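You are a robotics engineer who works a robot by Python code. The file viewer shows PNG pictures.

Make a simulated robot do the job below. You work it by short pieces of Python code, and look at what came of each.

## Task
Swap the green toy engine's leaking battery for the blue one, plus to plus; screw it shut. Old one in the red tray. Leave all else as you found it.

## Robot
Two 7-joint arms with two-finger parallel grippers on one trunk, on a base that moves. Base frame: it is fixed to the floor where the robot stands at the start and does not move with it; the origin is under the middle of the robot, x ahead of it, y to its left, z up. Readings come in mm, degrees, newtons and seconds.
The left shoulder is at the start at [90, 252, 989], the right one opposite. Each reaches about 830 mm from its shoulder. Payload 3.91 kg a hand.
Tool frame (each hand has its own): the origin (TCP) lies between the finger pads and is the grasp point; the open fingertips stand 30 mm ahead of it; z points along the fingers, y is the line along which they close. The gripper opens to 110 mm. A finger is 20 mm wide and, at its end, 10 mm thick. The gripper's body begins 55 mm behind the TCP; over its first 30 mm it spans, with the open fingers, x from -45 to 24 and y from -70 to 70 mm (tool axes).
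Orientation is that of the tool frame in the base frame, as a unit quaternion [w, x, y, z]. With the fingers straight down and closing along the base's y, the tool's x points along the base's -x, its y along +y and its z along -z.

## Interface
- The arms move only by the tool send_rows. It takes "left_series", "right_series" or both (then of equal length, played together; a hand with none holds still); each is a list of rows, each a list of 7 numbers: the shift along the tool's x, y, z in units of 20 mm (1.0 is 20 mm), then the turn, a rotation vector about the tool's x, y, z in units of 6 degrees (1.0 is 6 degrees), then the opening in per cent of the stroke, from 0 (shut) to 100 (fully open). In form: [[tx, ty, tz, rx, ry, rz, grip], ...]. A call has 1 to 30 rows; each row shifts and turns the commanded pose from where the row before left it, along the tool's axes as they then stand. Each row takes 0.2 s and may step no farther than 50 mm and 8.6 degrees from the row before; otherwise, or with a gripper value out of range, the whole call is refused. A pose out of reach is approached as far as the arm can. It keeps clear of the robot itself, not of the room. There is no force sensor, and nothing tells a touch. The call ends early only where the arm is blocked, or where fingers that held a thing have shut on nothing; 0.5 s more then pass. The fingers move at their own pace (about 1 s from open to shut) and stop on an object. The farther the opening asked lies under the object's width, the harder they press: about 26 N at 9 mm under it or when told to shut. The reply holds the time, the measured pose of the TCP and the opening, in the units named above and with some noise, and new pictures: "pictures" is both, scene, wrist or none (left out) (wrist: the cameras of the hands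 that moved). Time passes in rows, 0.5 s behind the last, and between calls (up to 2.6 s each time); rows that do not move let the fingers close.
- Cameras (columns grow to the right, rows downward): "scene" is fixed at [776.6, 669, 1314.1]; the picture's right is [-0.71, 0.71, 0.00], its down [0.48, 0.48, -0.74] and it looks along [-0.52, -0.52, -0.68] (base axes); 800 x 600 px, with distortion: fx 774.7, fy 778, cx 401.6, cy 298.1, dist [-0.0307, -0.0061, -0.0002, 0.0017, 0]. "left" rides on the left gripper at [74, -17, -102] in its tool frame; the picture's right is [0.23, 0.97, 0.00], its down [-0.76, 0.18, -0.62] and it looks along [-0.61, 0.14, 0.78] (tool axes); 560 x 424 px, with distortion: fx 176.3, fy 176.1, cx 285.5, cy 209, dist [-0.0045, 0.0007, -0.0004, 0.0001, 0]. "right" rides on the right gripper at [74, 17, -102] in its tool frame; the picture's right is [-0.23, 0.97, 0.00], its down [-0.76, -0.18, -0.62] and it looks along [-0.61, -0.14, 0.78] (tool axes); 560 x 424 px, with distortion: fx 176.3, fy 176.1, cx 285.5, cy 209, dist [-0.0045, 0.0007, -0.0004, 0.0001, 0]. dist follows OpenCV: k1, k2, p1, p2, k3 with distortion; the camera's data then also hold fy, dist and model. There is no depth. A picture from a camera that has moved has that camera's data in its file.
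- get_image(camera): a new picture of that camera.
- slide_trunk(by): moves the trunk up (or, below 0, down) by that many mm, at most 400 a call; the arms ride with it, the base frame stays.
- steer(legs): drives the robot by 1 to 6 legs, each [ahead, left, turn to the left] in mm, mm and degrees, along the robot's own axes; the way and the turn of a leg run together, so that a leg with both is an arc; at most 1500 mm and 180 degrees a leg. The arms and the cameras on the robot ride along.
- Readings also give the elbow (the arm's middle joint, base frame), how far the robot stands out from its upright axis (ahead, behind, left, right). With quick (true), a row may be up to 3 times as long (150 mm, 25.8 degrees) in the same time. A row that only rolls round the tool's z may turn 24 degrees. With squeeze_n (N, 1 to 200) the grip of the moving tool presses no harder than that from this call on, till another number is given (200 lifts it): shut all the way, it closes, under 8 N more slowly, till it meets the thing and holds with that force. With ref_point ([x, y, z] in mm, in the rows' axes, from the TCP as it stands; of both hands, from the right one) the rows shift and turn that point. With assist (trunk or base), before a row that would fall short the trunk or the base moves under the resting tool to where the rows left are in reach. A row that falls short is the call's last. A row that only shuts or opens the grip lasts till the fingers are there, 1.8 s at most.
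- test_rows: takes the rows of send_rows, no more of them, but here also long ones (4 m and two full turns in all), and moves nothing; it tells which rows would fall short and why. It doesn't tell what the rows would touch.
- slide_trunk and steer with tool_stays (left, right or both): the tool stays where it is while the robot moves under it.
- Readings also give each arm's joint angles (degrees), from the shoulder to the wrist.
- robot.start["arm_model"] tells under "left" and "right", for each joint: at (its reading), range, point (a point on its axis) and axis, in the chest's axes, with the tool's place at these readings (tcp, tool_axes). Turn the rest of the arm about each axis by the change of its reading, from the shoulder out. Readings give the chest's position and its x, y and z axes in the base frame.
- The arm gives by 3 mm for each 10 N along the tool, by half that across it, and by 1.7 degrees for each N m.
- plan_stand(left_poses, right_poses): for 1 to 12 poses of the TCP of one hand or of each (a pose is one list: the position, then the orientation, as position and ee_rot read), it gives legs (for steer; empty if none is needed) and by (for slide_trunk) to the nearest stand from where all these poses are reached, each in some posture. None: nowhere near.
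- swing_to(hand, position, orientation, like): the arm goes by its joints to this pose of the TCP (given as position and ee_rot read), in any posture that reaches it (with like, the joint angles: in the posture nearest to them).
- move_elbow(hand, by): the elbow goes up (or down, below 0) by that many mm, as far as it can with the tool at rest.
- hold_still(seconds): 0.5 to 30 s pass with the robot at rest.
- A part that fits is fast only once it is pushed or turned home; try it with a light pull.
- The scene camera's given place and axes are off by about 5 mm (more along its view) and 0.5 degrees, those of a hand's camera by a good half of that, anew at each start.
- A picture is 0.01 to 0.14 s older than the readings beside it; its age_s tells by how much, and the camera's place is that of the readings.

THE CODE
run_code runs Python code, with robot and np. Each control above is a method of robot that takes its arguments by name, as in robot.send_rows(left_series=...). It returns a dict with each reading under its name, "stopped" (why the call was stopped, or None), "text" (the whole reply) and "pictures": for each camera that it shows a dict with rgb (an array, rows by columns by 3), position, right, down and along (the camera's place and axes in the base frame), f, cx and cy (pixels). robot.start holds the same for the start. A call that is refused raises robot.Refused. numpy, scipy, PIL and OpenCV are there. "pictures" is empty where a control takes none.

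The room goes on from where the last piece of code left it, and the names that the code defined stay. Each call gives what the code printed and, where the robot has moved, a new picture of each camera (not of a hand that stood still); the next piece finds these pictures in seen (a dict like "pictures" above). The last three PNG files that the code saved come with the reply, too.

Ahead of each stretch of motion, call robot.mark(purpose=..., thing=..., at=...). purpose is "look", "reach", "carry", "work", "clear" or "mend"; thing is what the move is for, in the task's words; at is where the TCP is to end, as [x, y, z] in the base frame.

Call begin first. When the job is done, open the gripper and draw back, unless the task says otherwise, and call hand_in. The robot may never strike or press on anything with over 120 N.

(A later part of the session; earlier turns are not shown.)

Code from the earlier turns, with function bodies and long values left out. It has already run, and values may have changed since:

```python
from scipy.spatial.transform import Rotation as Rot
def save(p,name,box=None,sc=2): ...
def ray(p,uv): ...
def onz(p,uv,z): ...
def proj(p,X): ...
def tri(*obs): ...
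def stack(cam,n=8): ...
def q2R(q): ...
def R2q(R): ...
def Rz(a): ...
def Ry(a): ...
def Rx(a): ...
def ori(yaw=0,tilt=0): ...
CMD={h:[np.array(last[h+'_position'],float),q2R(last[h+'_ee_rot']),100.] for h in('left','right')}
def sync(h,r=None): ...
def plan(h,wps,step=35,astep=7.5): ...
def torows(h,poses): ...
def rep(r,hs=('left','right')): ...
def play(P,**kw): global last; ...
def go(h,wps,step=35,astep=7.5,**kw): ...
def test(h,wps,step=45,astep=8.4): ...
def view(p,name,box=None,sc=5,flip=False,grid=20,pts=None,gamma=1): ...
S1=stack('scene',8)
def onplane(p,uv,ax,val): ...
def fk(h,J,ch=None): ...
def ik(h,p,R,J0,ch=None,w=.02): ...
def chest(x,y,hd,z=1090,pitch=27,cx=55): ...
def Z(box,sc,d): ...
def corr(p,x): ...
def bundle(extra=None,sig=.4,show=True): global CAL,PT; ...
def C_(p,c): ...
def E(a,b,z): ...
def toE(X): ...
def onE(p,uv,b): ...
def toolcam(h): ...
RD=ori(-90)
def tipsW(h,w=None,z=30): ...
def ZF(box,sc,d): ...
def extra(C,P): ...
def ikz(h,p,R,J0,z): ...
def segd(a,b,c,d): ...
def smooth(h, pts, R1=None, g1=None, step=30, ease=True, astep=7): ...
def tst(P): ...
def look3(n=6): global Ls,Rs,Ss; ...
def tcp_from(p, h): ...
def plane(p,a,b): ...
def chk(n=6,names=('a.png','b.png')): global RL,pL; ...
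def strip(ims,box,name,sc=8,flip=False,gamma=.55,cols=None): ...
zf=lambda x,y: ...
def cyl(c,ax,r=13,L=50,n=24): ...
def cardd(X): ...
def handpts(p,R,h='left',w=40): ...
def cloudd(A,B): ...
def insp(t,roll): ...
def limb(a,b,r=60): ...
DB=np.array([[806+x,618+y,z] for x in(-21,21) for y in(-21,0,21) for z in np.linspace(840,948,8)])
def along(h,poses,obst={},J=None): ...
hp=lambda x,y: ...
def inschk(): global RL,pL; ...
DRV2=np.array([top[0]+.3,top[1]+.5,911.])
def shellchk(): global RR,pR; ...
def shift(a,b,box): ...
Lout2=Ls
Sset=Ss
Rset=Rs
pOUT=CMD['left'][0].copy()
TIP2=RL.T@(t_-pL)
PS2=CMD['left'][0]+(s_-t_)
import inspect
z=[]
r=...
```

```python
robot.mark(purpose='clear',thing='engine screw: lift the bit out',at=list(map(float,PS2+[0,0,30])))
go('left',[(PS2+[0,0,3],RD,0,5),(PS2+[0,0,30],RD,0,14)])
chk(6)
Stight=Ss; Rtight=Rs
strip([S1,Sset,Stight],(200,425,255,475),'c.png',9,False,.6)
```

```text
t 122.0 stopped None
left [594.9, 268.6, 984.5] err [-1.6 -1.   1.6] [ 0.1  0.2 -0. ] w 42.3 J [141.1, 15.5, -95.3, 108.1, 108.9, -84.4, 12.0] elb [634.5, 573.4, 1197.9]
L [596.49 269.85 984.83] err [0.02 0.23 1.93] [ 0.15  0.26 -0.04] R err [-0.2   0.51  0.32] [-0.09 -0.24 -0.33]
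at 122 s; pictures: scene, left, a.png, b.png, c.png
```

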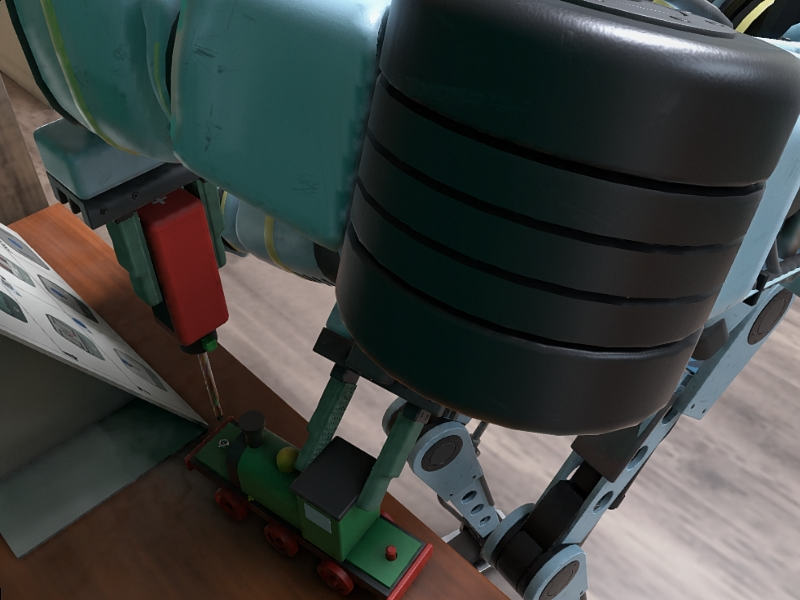

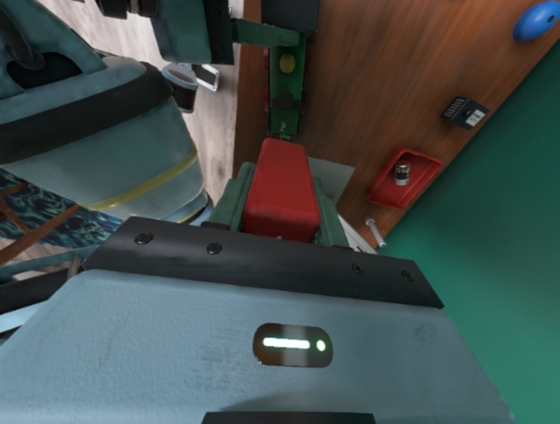

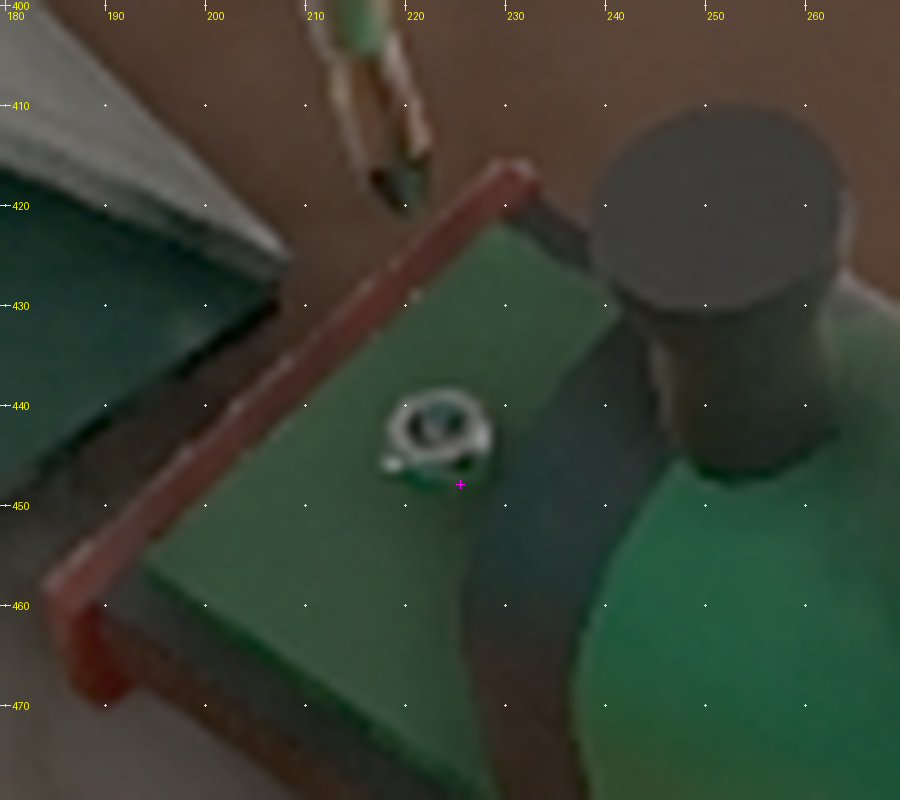

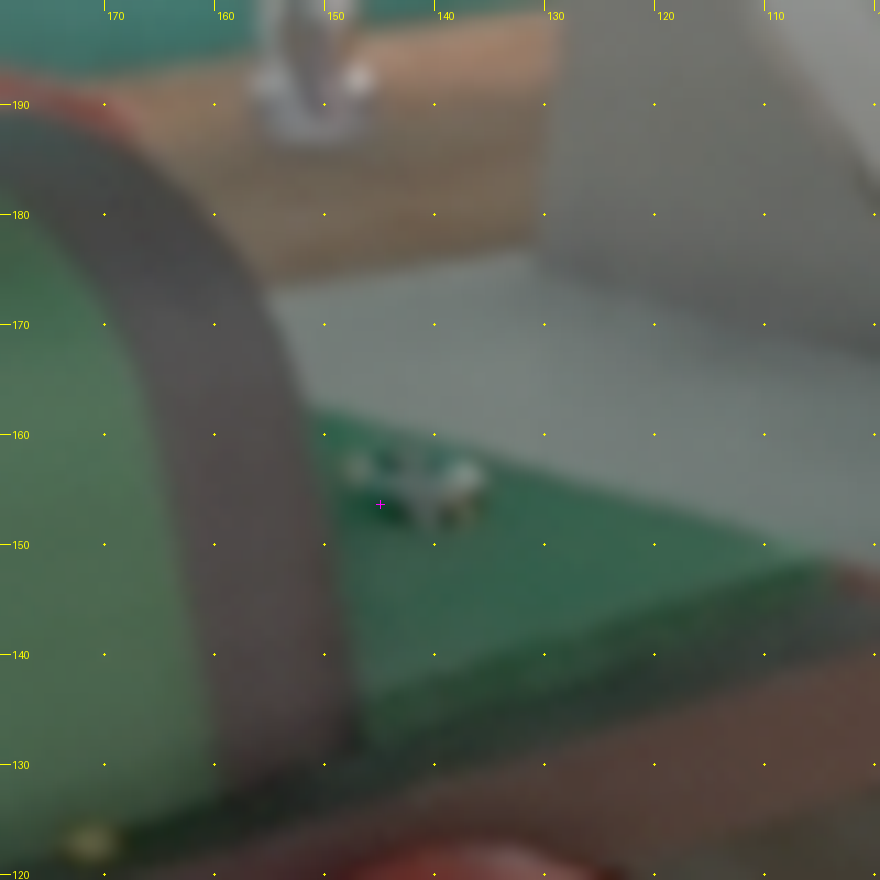

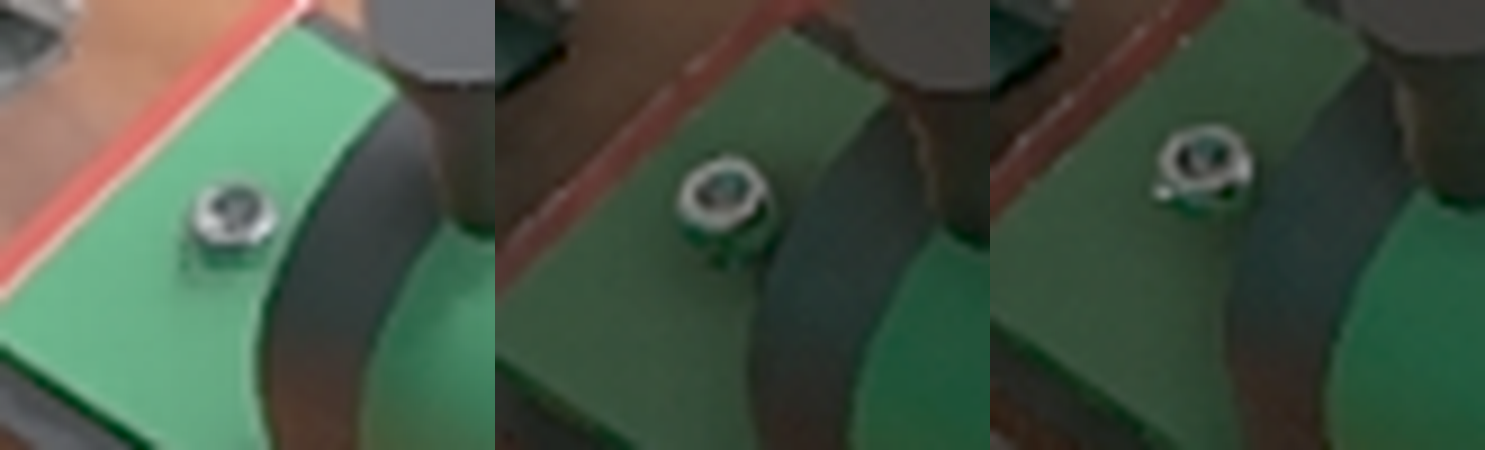

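```python
print({k:np.round(v,1).tolist() for k,v in PT.items()})
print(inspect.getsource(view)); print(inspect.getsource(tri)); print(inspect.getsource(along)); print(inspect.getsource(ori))
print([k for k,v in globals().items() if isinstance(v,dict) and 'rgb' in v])
strip([Sset,Stight],(170,370,450,600),'a.png',3,False,.55)
view(Rs,'b.png',(0,0,560,424),2,True,gamma=.6)
view(Ls,'c.png',(200,0,360,160),6,False,gamma=.6)
```

```text
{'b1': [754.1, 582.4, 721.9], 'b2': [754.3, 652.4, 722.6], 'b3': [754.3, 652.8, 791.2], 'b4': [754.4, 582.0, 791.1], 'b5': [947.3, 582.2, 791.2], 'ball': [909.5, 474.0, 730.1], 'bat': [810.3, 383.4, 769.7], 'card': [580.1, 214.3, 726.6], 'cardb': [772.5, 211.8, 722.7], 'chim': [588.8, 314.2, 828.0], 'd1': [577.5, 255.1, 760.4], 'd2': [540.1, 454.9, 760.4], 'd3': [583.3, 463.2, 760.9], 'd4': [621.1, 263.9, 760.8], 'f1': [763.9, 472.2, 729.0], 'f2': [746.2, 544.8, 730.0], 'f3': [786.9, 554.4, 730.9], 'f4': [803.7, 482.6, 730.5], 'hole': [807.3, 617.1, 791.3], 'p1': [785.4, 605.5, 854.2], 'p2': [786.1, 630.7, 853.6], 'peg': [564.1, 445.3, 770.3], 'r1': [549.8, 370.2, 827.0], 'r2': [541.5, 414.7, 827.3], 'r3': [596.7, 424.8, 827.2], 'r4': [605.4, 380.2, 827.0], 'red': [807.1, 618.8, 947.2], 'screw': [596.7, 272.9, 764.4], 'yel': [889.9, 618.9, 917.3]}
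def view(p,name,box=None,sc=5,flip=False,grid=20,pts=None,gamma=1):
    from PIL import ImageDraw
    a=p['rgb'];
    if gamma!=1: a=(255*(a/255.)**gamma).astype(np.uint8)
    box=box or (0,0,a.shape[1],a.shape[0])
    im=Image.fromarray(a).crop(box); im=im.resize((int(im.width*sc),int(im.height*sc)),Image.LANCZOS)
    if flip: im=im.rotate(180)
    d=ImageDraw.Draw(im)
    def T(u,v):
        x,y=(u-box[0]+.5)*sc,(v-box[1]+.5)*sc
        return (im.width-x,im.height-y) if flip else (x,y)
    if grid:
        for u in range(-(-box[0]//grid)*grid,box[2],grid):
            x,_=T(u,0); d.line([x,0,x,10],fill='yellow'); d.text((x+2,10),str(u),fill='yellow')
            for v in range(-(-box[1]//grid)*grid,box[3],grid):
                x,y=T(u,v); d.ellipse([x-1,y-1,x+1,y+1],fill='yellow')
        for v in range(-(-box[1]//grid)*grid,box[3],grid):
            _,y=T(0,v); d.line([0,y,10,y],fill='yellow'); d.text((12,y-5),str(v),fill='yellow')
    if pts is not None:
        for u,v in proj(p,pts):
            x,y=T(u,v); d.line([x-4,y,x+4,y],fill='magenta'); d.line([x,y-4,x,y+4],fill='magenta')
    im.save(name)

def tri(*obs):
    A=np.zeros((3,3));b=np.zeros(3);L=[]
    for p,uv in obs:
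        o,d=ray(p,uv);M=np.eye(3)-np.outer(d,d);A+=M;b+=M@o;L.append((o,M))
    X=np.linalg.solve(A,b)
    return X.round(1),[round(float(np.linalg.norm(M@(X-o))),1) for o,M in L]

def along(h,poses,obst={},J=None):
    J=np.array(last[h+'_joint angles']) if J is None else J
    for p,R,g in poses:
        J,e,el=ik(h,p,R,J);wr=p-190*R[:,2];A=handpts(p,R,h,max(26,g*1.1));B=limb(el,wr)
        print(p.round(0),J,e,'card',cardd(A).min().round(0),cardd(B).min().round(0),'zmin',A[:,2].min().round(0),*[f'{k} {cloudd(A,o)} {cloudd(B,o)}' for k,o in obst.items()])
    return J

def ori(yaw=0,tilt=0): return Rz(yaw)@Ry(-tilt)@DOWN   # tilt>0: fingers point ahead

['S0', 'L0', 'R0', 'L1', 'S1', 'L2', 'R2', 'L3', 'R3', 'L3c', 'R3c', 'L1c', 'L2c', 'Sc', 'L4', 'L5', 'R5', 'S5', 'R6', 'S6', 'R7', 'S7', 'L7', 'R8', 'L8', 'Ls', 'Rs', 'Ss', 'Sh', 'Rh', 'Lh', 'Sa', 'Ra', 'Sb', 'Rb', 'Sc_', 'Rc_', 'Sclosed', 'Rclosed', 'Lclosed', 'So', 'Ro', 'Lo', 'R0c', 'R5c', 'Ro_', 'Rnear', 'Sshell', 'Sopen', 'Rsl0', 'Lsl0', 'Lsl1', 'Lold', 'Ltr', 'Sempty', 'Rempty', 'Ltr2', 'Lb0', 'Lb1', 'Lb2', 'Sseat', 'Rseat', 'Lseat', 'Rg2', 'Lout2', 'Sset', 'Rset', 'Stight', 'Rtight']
at 122 s; pictures: a.png, b.png, c.png
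```

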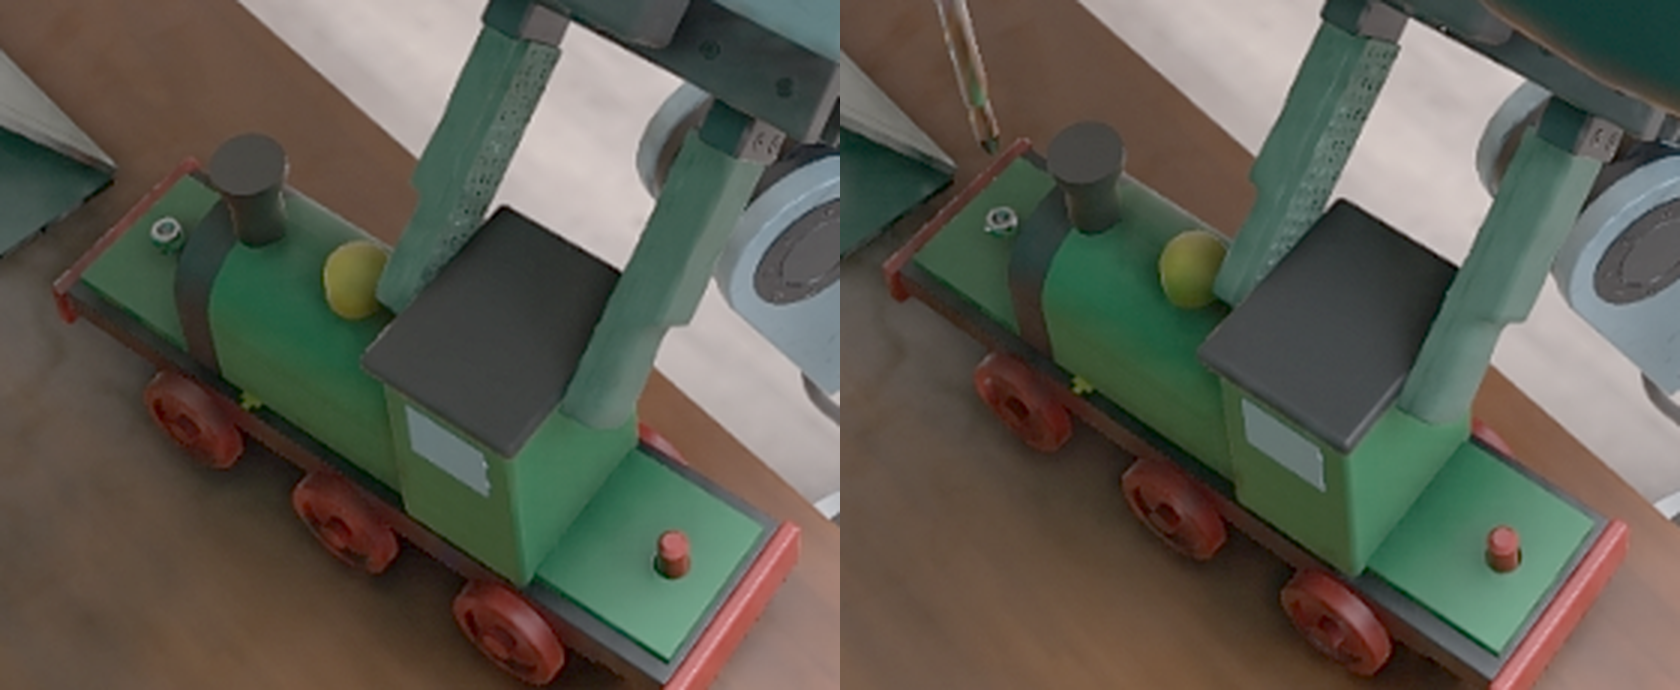

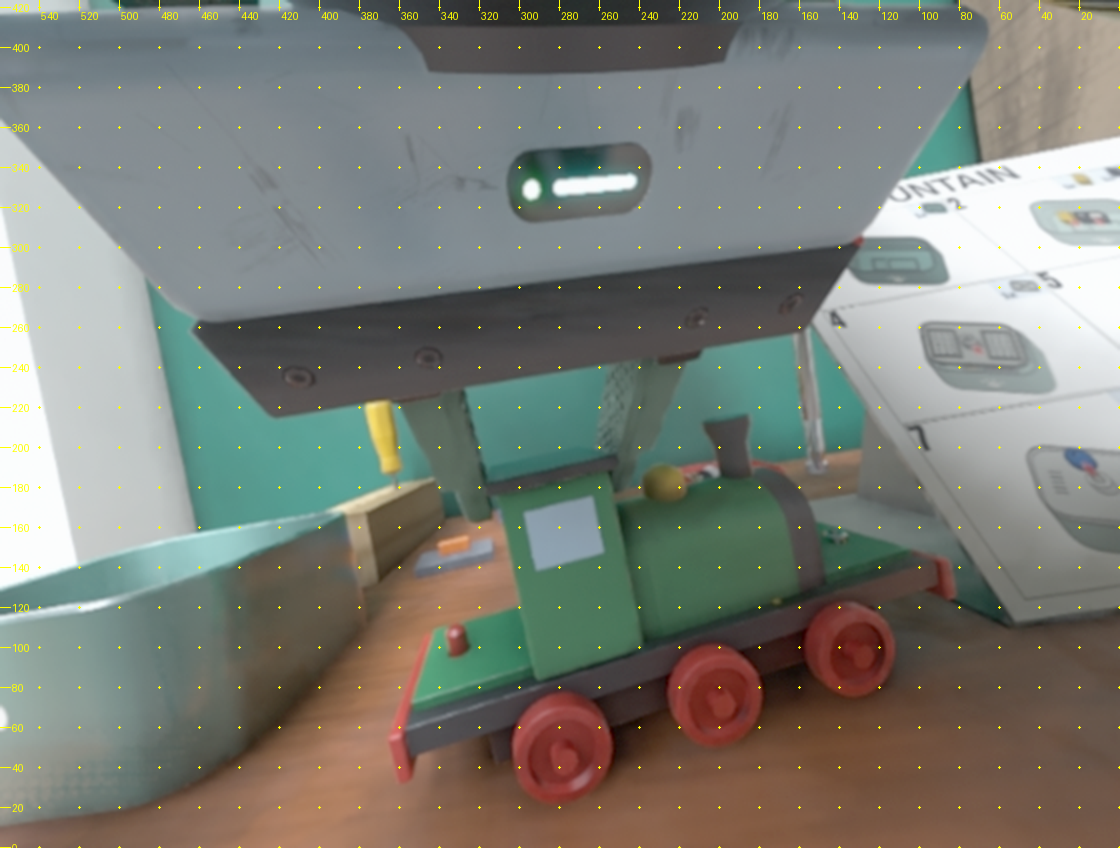

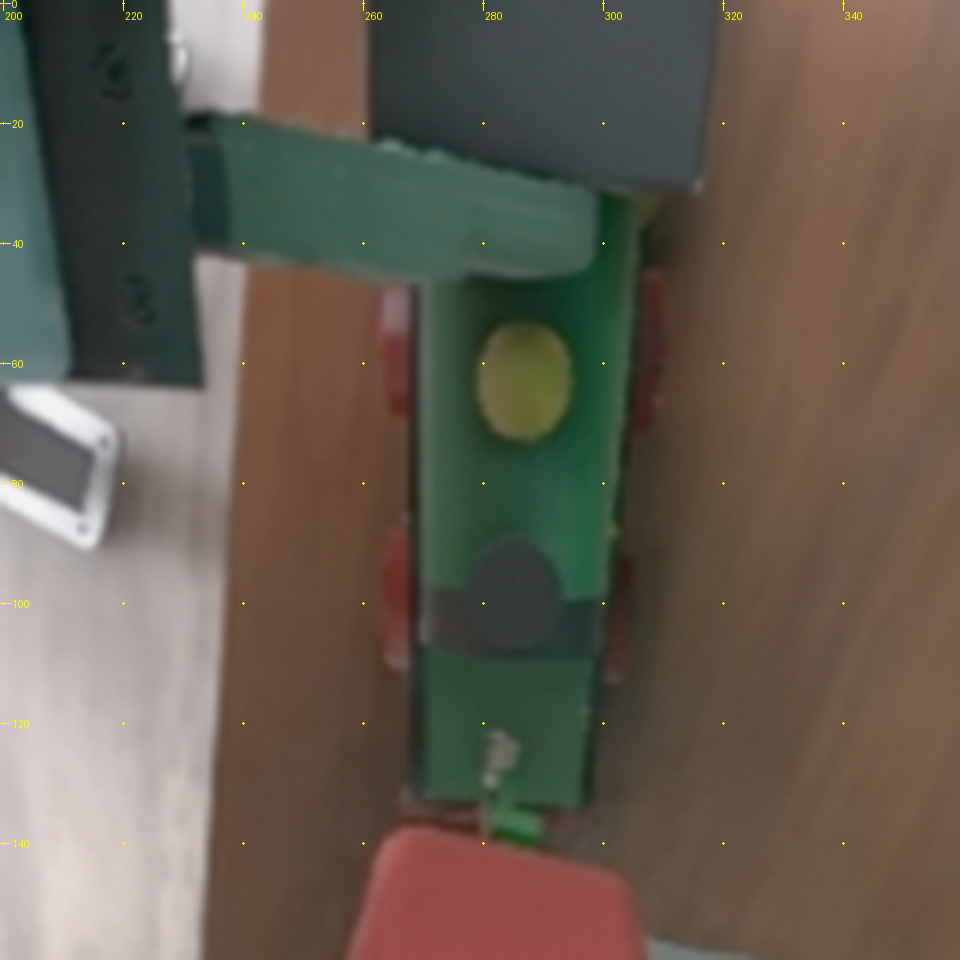

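```python
import cv2
from scipy.optimize import least_squares
def track(p0,p1,X,w=6,s=10,up=6):
    uv=np.array(proj(p0,[X])[0]); uv1=np.array(proj(p1,[X])[0])
    def crop(p,c,r):
        a=np.sqrt(p['rgb'].astype(np.float32)); M=np.array([[1/up,0,c[0]-r],[0,1/up,c[1]-r]])
        return cv2.warpAffine(a,M,(2*r*up+1,2*r*up+1),flags=cv2.INTER_CUBIC|cv2.WARP_INVERSE_MAP,borderMode=cv2.BORDER_REPLICATE)
    m=cv2.matchTemplate(crop(p1,uv1,w+s),crop(p0,uv,w),cv2.TM_CCOEFF_NORMED);_,v,_,l=cv2.minMaxLoc(m)
    return uv1+np.array(l)/up-s,v,uv1
obs=[]
for k in ['chim','d1','d2','d3','d4','peg','r1','r3','r4']:
    q,v,u=track(Sset,Stight,PT[k],w=14 if k=='chim' else 6);obs.append((Stight,PT[k],q));print('S',k,(q-u).round(1),round(v,2))
for k in ['chim','d1','d2','peg','r1','r2']:
    q,v,u=track(Rset,Rtight,PT[k],w=12 if k=='chim' else 7);obs.append((Rtight,PT[k],q));print('R',k,(q-u).round(1),round(v,2))
C0=E(126,0,825)
def Tf(x,X): return C0+Rot.from_rotvec(np.radians(x[3:])).apply(np.array(X)-C0)+x[:3]
f=lambda x:np.concatenate([np.array(proj(p,[Tf(x,X)])[0])-q for p,X,q in obs])
s=least_squares(f,np.zeros(6),loss='soft_l1',f_scale=.5);xe=s.x;print(xe.round(2),f(xe).round(1))
for a in (25,95,165):
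    for b in (-32,32): X=E(a,b,722.3);print(a,b,(Tf(xe,X)-X).round(1))
# screw height against the deck, compared with the first (tight) picture
print('tight screw predicted',proj(Stight,[Tf(xe,PT['screw'])]),proj(Rtight,[Tf(xe,PT['screw'])]))
view(Stight,'a.png',(180,400,270,480),10,False,gamma=.6,pts=[Tf(xe,PT[k]) for k in ('screw','d1','d4','chim')],grid=10)
view(Sset,'b.png',(180,400,270,480),10,False,gamma=.6,pts=[PT[k] for k in ('screw','d1','d4','chim')],grid=10)
```

```text
S chim [-1. -4.] 0.93
S d1 [-2.3 -6. ] 0.88
S d2 [-3.  -1.7] 0.96
S d3 [-3.3 -2.3] 0.97
S d4 [-2.8 -6.3] 0.86
S peg [-3.3 -1.5] 0.94
S r1 [-0.5 -2.3] 0.98
S r3 [-1.  -1.3] 0.8
S r4 [-1.  -2.5] 0.91
R chim [0.  2.7] 1.0
R d1 [-3.2  4.7] 0.97
R d2 [-4.  -1.7] 0.99
R peg [-3.2 -1.3] 0.99
R r1 [-1.2  0.2] 0.87
R r2 [-0.7 -0.8] 0.94
[-0.53 -1.21  0.26 -1.69 -0.37 -0.2 ] [ 0.5  0.3  0.1  0.5  0.1  0.4  0.3  0.7  0.3  0.6  0.7 -0.1  0.1  0.4  0.3  0.2  0.4  0.2 -1.2  0.6 -0.6  0.9 -1.   0.  -0.6  0.4 -0.3  1.3 -0.9  0.2]
25 -32 [-0.2 -4.2  3.3]
25 32 [-0.2 -4.4  3.4]
95 -32 [-0.  -4.1  1.2]
95 32 [ 0.  -4.4  1.3]
165 -32 [ 0.2 -4.1 -0.9]
165 32 [ 0.3 -4.3 -0.8]
tight screw predicted [[223.295 442.595]] [[141.834 158.223]]
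at 122 s; pictures: a.png, b.png
```

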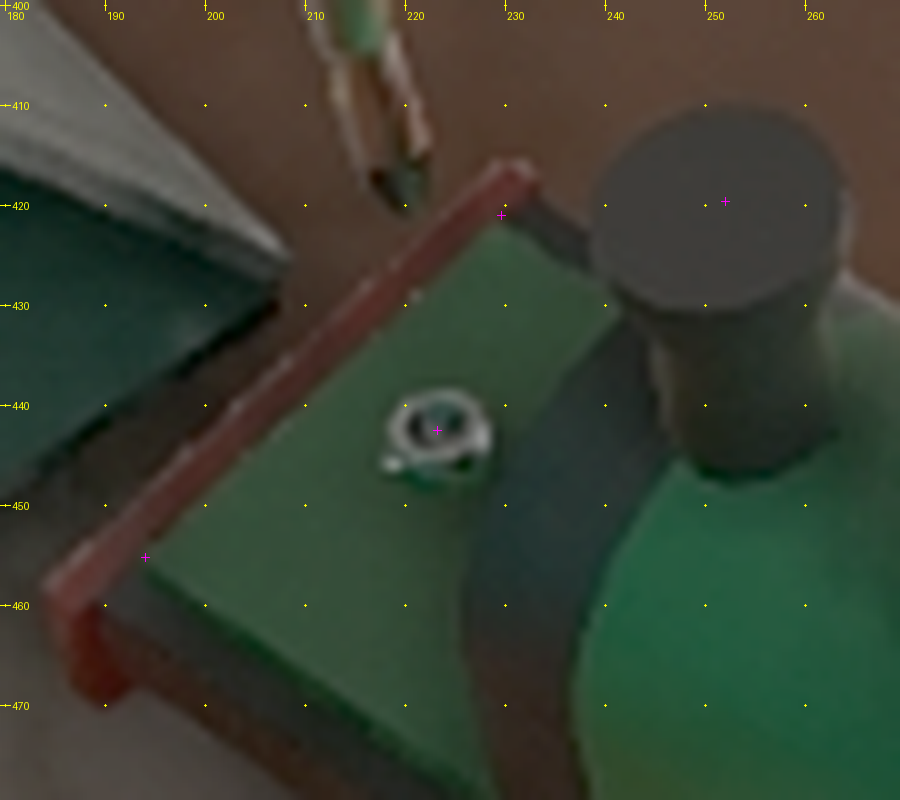

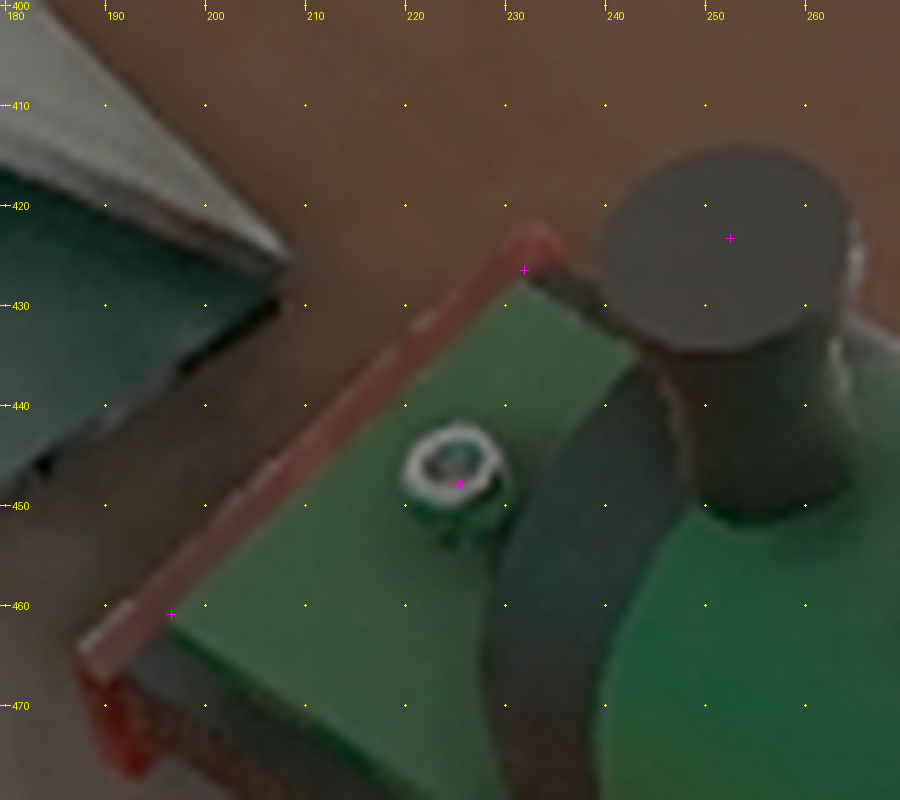

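```python
pR,RRc,_=CMD['right']
piv=E(150,0,722.3); Q=Rot.from_rotvec(-np.radians([xe[3],xe[4],0])).as_matrix()
pRl=piv+Q@(pR-piv); RRl=Q@RRc
print(pRl-pR)
PR=plan('right',[(pRl,RRl,0,2),(pRl,RRl,52),(pRl+[0,0,20],RRl,52,12),(pRl+[0,0,45],RRl,52,25),(pRl+[-5,0,90],RRl,100,25)])
print(tst({'right':PR}))
print(pOUT,DRV2)
HOV=np.array([DRV2[0],DRV2[1],985.])
PL=smooth('left',[E(0,110,1005),[790,570,1005],HOV],step=40)
print(tst({'left':PL}))
J=along('left',PL[::3]+[PL[-1],(DRV2,RD,0)])
for t in (30,35,40):
  for yaw in (-90,-110,-130):
    Rp=ori(yaw,-t); edge=np.array([805.5,597,828.]); p=edge-Rp@[10,0,30]
    print(t,yaw);along('left',[(p+[0,-25,0],Rp,0),(p,Rp,0)],{'drv':DB},J)
print([ (j['range']) for j in robot.start['arm_model']['left']['joints']] if 'joints' in robot.start['arm_model']['left'] else robot.start['arm_model']['left'])
```

```text
[ 0.72  -3.278 -0.775]
every row is in reach
None
[805.57  615.615 989.   ] [804.37  614.815 911.   ]
every row is in reach
None
[613. 274. 986.] [141.  17. -96. 106. 109. -85.   9.] 0.0 card 83.0 204.0 zmin 956.0
[673. 307. 997.] [141.  22. -97. 100. 108. -88.  -2.] 0.0 card 85.0 218.0 zmin 967.0
[ 734.  394. 1005.] [141.  34. -98.  98. 107. -91. -16.] 0.0 card 155.0 274.0 zmin 975.0
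[ 769.  503. 1003.] [ 141.   48. -100.   97.  104.  -94.  -30.] 0.0 card 255.0 350.0 zmin 973.0
[794. 581. 995.] [ 141.   55. -101.   92.  102.  -95.  -42.] 0.0 card 331.0 401.0 zmin 965.0
[804. 615. 985.] [ 140.   58. -102.   90.  100.  -95.  -48.] 0.0 card 364.0 422.0 zmin 955.0
[804. 615. 911.] [ 133.   59. -105.   92.   96.  -86.  -47.] 0.0 card 360.0 407.0 zmin 881.0
30 -90
[806. 548. 849.] [ 129.   36. -115.   87.   83.  -97.  -29.] 0.0 card 197.0 255.0 zmin 818.0 drv 28.0 65.0
[806. 573. 849.] [ 130.   39. -115.   88.   82.  -96.  -31.] 0.0 card 220.0 276.0 zmin 818.0 drv 12.0 53.0
30 -110
[797. 550. 849.] [ 131.   40. -116.   98.   75.  -92.  -41.] 0.0 card 195.0 275.0 zmin 818.0 drv 21.0 72.0
[797. 575. 849.] [ 132.   44. -117.   99.   74.  -91.  -42.] 0.0 card 219.0 296.0 zmin 818.0 drv 15.0 60.0
30 -130
[790. 554. 849.] [ 132.   46. -116.  107.   66.  -87.  -54.] 0.0 card 215.0 306.0 zmin 818.0 drv 15.0 76.0
[790. 579. 849.] [ 132.   50. -117.  109.   65.  -86.  -57.] 0.0 card 239.0 327.0 zmin 818.0 drv 13.0 72.0
35 -90
[806. 547. 847.] [ 129.   33. -116.   85.   82. -100.  -28.] 0.0 card 180.0 238.0 zmin 817.0 drv 28.0 67.0
[806. 572. 847.] [ 129.   36. -117.   87.   81.  -99.  -29.] 0.0 card 203.0 261.0 zmin 817.0 drv 12.0 54.0
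35 -110
[797. 548. 847.] [ 130.   38. -117.   98.   73.  -95.  -38.] 0.0 card 177.0 260.0 zmin 817.0 drv 21.0 77.0
[797. 573. 847.] [ 131.   41. -118.   99.   71.  -94.  -40.] 0.0 card 202.0 282.0 zmin 817.0 drv 15.0 65.0
35 -130
[789. 553. 847.] [ 132.   44. -118.  109.   63.  -89.  -50.] 0.0 card 200.0 296.0 zmin 817.0 drv 15.0 80.0
[789. 578. 847.] [ 133.   48. -120.  110.   61.  -88.  -52.] 0.0 card 225.0 317.0 zmin 817.0 drv 13.0 71.0
40 -90
[806. 545. 845.] [ 128.   30. -118.   83.   81. -102.  -27.] 0.0 card 164.0 223.0 zmin 815.0 drv 28.0 71.0
[806. 570. 845.] [ 129.   33. -119.   85.   80. -101.  -28.] 0.0 card 188.0 245.0 zmin 815.0 drv 12.0 58.0
40 -110
[796. 547. 845.] [ 130.   35. -119.   97.   71.  -98.  -36.] 0.0 card 161.0 245.0 zmin 815.0 drv 21.0 80.0
[796. 572. 845.] [ 131.   39. -120.   99.   69.  -97.  -37.] 0.0 card 186.0 267.0 zmin 815.0 drv 15.0 67.0
40 -130
[788. 551. 845.] [ 132.   42. -120.  109.   59.  -92.  -47.] 0.0 card 188.0 284.0 zmin 815.0 drv 15.0 84.0
[788. 576. 845.] [ 132.   46. -122.  111.   57.  -91.  -49.] 0.0 card 213.0 306.0 zmin 815.0 drv 13.0 73.0
{'at': [61.3, 118.62, 2.66, 129.0, 128.93, -94.78, 34.87], 'range': [[-66.0, 170.0], [-23.0, 147.0], [-147.0, 147.0], [2.0, 144.0], [-164.0, 164.0], [-115.0, 115.0], [-172.0, 172.0]], 'point': [[20.0, 182.0, 0.0], [20.0, 252.0, 0.0], [-22.0, 339.6, 23.0], [-106.5, 543.5, 103.4], [-48.0, 507.5, 179.9], [79.3, 388.5, 295.1], [111.9, 388.5, 250.8]], 'axis': [[0.0, -1.0, 0.0], [0.4802, 0.0, 0.8772], [0.4202, -0.8778, -0.23], [0.7914, 0.4785, -0.3804], [-0.6094, 0.5696, -0.5515], [-0.4606, -0.8205, -0.3386], [-0.5924, 0.0001, 0.8057]], 'slides': [False, False, False, False, False, False, False], 'tcp': [191.8, 388.5, 142.0], 'tool_axes': [[-0.8057, -0.0001, -0.5924], [-0.0001, 1.0, -0.0001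], [0.5924, -0.0001, -0.8057]]}
at 122 s; pictures: scene
```

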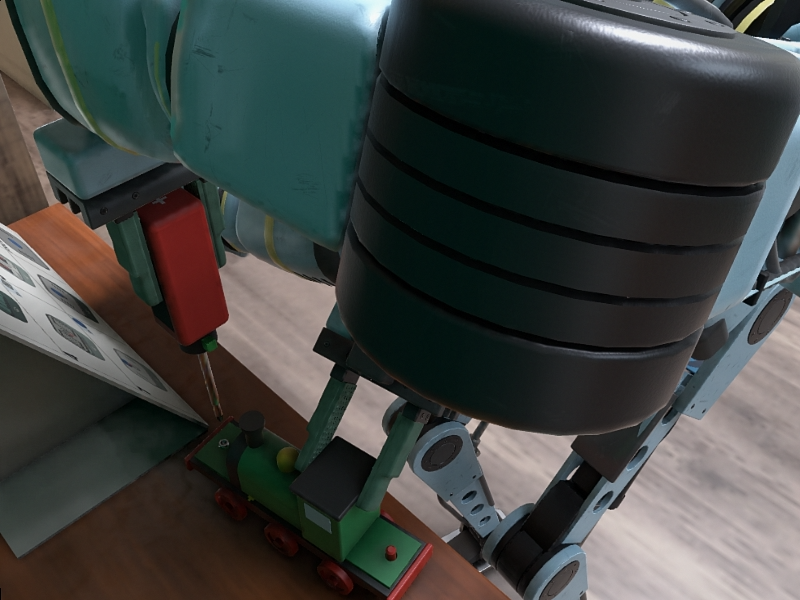

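```python
robot.mark(purpose='mend',thing='green toy engine: set its nose back on the wheels',at=list(map(float,pRl)))
play({'right':plan('right',[(pRl,RRl,0,2)])})
robot.mark(purpose='clear',thing='green toy engine: let go of the cab roof',at=list(map(float,pRl+[-5,0,90])))
play({'right':plan('right',[(pRl,RRl,52),(pRl+[0,0,20],RRl,52,12),(pRl+[0,0,45],RRl,52,25),(pRl+[-5,0,90],RRl,70,25)])})
look3(4)
view(Ss,'a.png',(170,370,450,600),4,False,gamma=.6,pts=[PT[k] for k in ('screw','d1','d2','d3','d4','chim','r1','r2','r3','r4','peg')],grid=0)
view(Rs,'b.png',(0,0,560,424),2,True,gamma=.6)
```

```text
t 122.6 stopped None
right [558.5, 389.5, 835.3] err [ 0.9 -0.4  2.3] [-0.1 -0.4 -0.2] w 46.5 J [86.9, -1.7, -95.5, 122.1, 6.4, -105.3, 86.2] elb [496.6, 67.7, 898.2]
t 124.6 stopped None
right [551.9, 391.4, 923.1] err [-0.7  1.5  0.1] [ 0.2 -0.1 -0. ] w 77.4 J [96.6, -6.6, -86.3, 127.2, 19.7, -114.8, 87.2] elb [521.5, 90.4, 951.7]
at 125 s; pictures: scene, right, a.png, b.png
```

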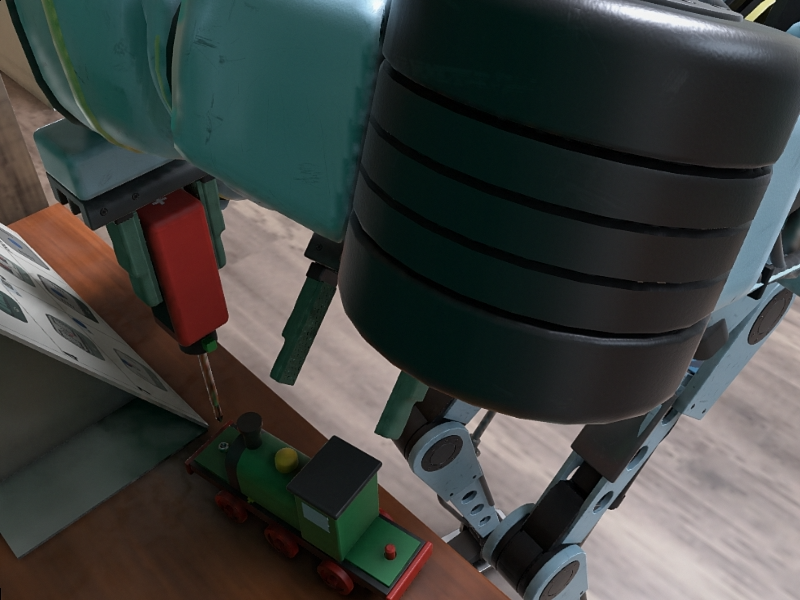

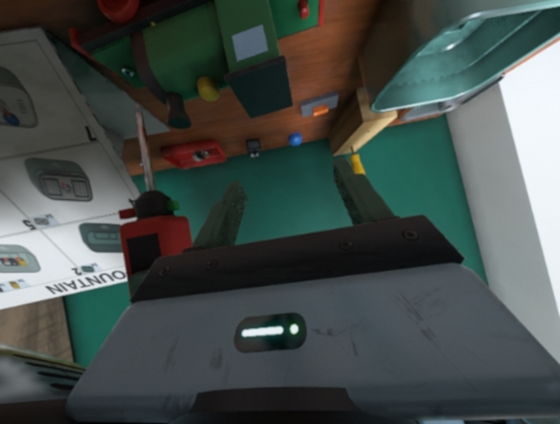

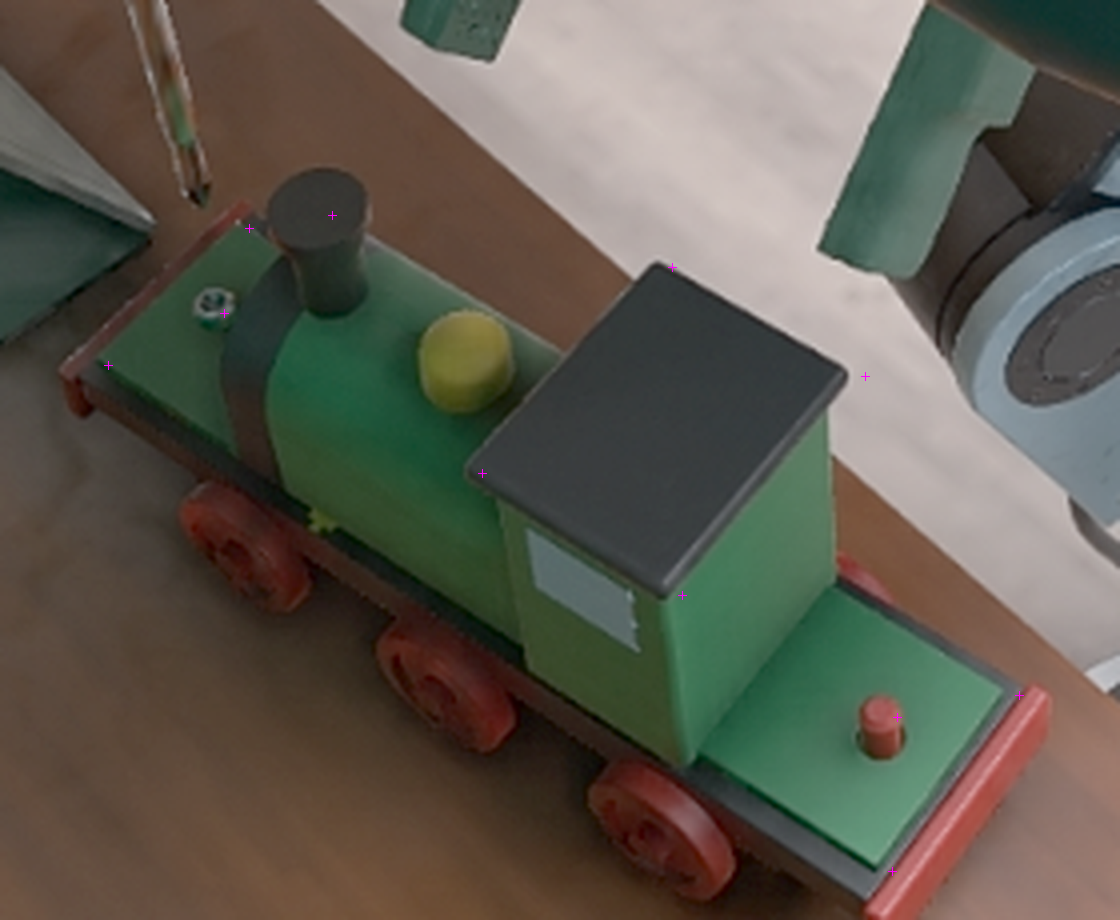

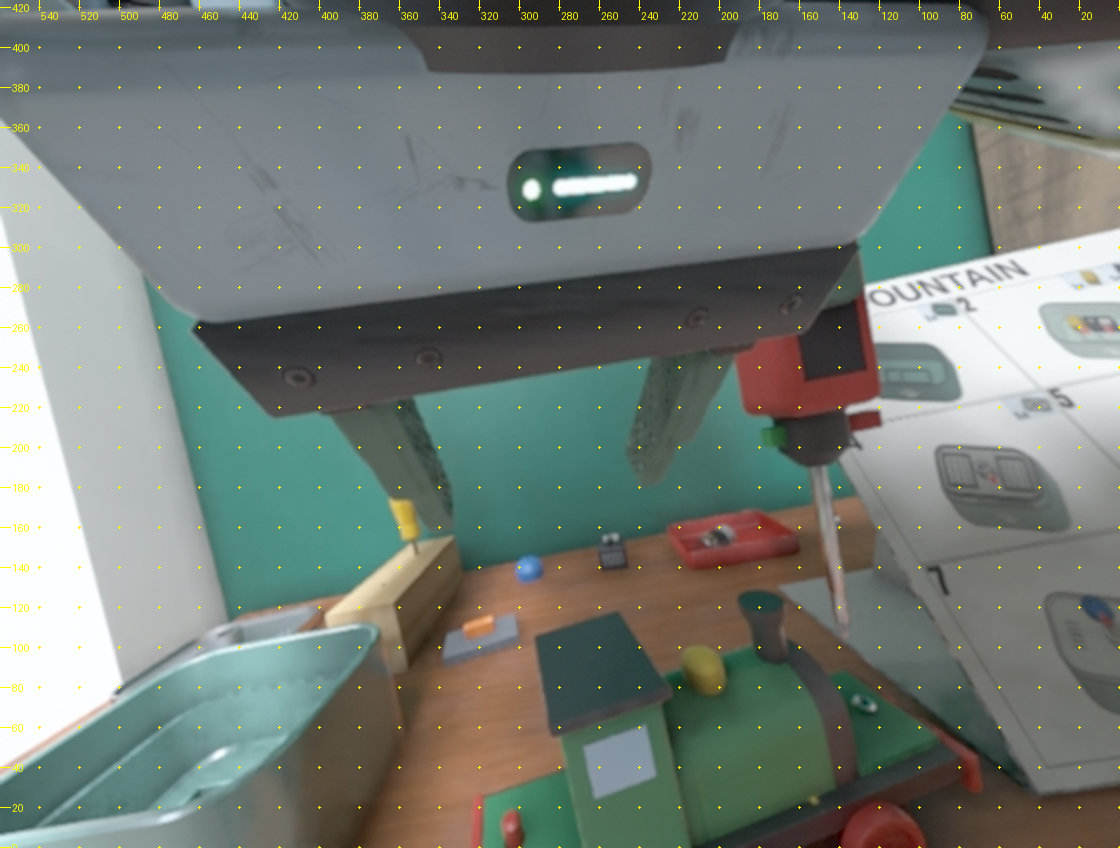

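```python
pL,RL=tcp_from(Ls,'left');tip=pL+RL@TIP2
print(pL,tip)
pts=[tip,pL+RL@[2.3,0.5,83],pL+RL@[2.3-31,0.5,83],pL+RL@[2.3+20,0.5,83]]
view(Ss,'a.png',(170,320,250,430),8,False,gamma=.6,pts=pts,grid=10)
view(Rs,'b.png',(105,95,195,230),7,True,gamma=.6,pts=pts,grid=10)
strip([Lout2,Ls],(230,100,340,260),'c.png',6,False,.7)
```

```text
[596.648 270.002 984.58 ] [596.312 273.18  800.622]
at 125 s; pictures: a.png, b.png, c.png
```

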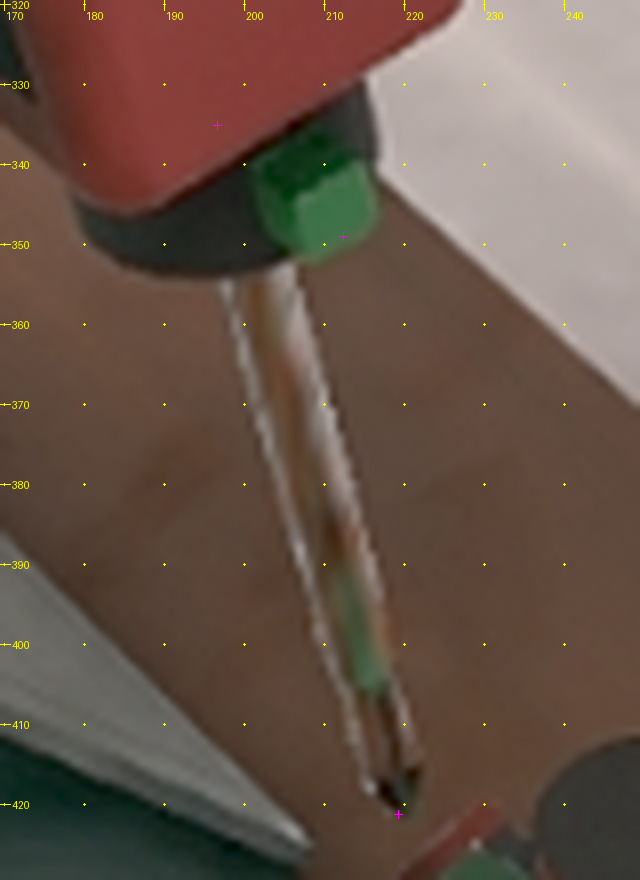

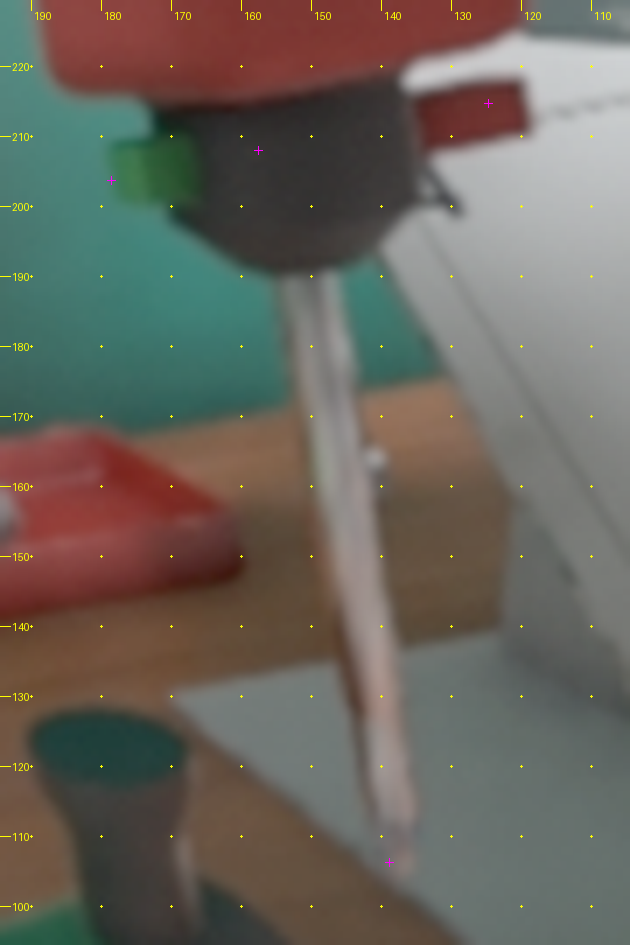

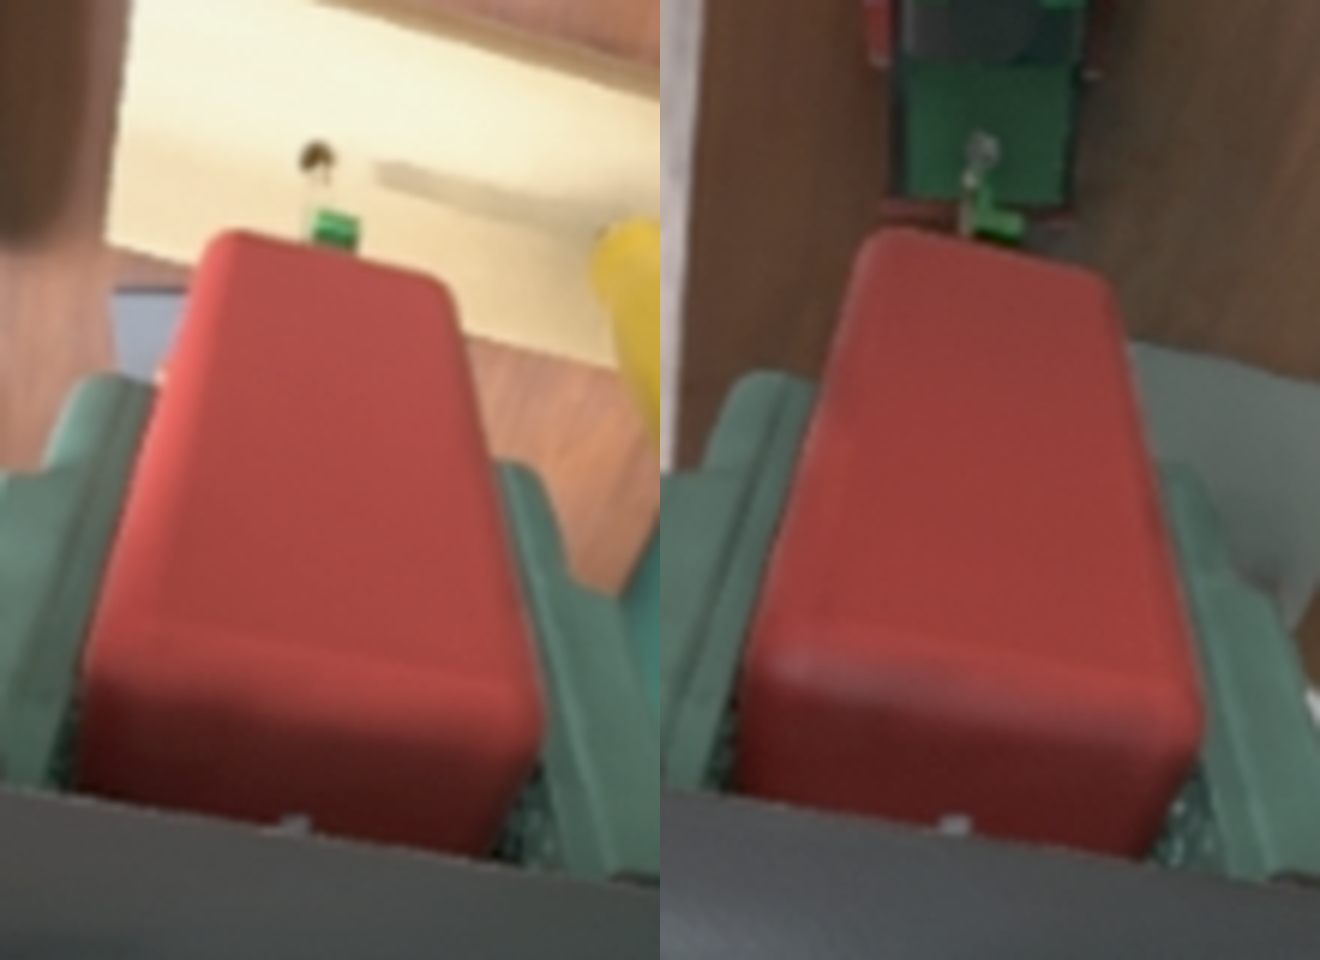

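```python
for nm,uv in (('red end',(119,214.5)),('neck',(153.5,208)),('green end',(178,205)),('shaft top',(150.5,190)),('tip',(137,105))):
    o,d=ray(Rs,uv);o=RL.T@(o-pL);d=RL.T@d;print(nm,(o+d*(0.5-o[1])/d[1]).round(1))
print('hole',onz(Lout2,(282.3,125.8),791.3),tcp_from(Lout2,'left')[0])
HOV=np.array([805.2,614.2,982.])
robot.mark(purpose='carry',thing='cordless screwdriver: back into its hole in the block',at=[805.2,614.2,911.])
play({'left':smooth('left',[E(0,110,1005),[790,570,1005],HOV],step=40)})
look3(5);pL,RL=tcp_from(Ls,'left');tip=pL+RL@TIP2;print(pL,tip)
view(Ls,'a.png',(260,105,310,155),18,False,pts=[tip,[805.7,616.7,791.3]],grid=5)
u=np.array(proj(Rs,[tip])[0]).astype(int)
view(Rs,'b.png',(u[0]-25,u[1]-20,u[0]+25,u[1]+30),18,True,pts=[tip,[805.7,616.7,791.3]],grid=5)
```

```text
red end [-33.8   0.5  84.2]
neck [-1.4  0.5 83.7]
green end [21.5  0.5 81.8]
shaft top [ -1.1   0.5 101.3]
tip [  1.3   0.5 185.6]
hole [804.403 617.173 791.3  ] [806.23  616.05  990.675]
t 128.4 stopped None
left [804.2, 615.4, 981.8] err [-1.   1.2 -0.2] [ 0.1  0.2 -0. ] w 42.3 J [139.3, 57.9, -101.2, 89.6, 99.7, -94.8, -47.5] elb [557.3, 799.0, 1141.4]
[803.827 615.402 981.281] [803.885 618.419 797.32 ]
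at 128 s; pictures: scene, left, a.png, b.png
```

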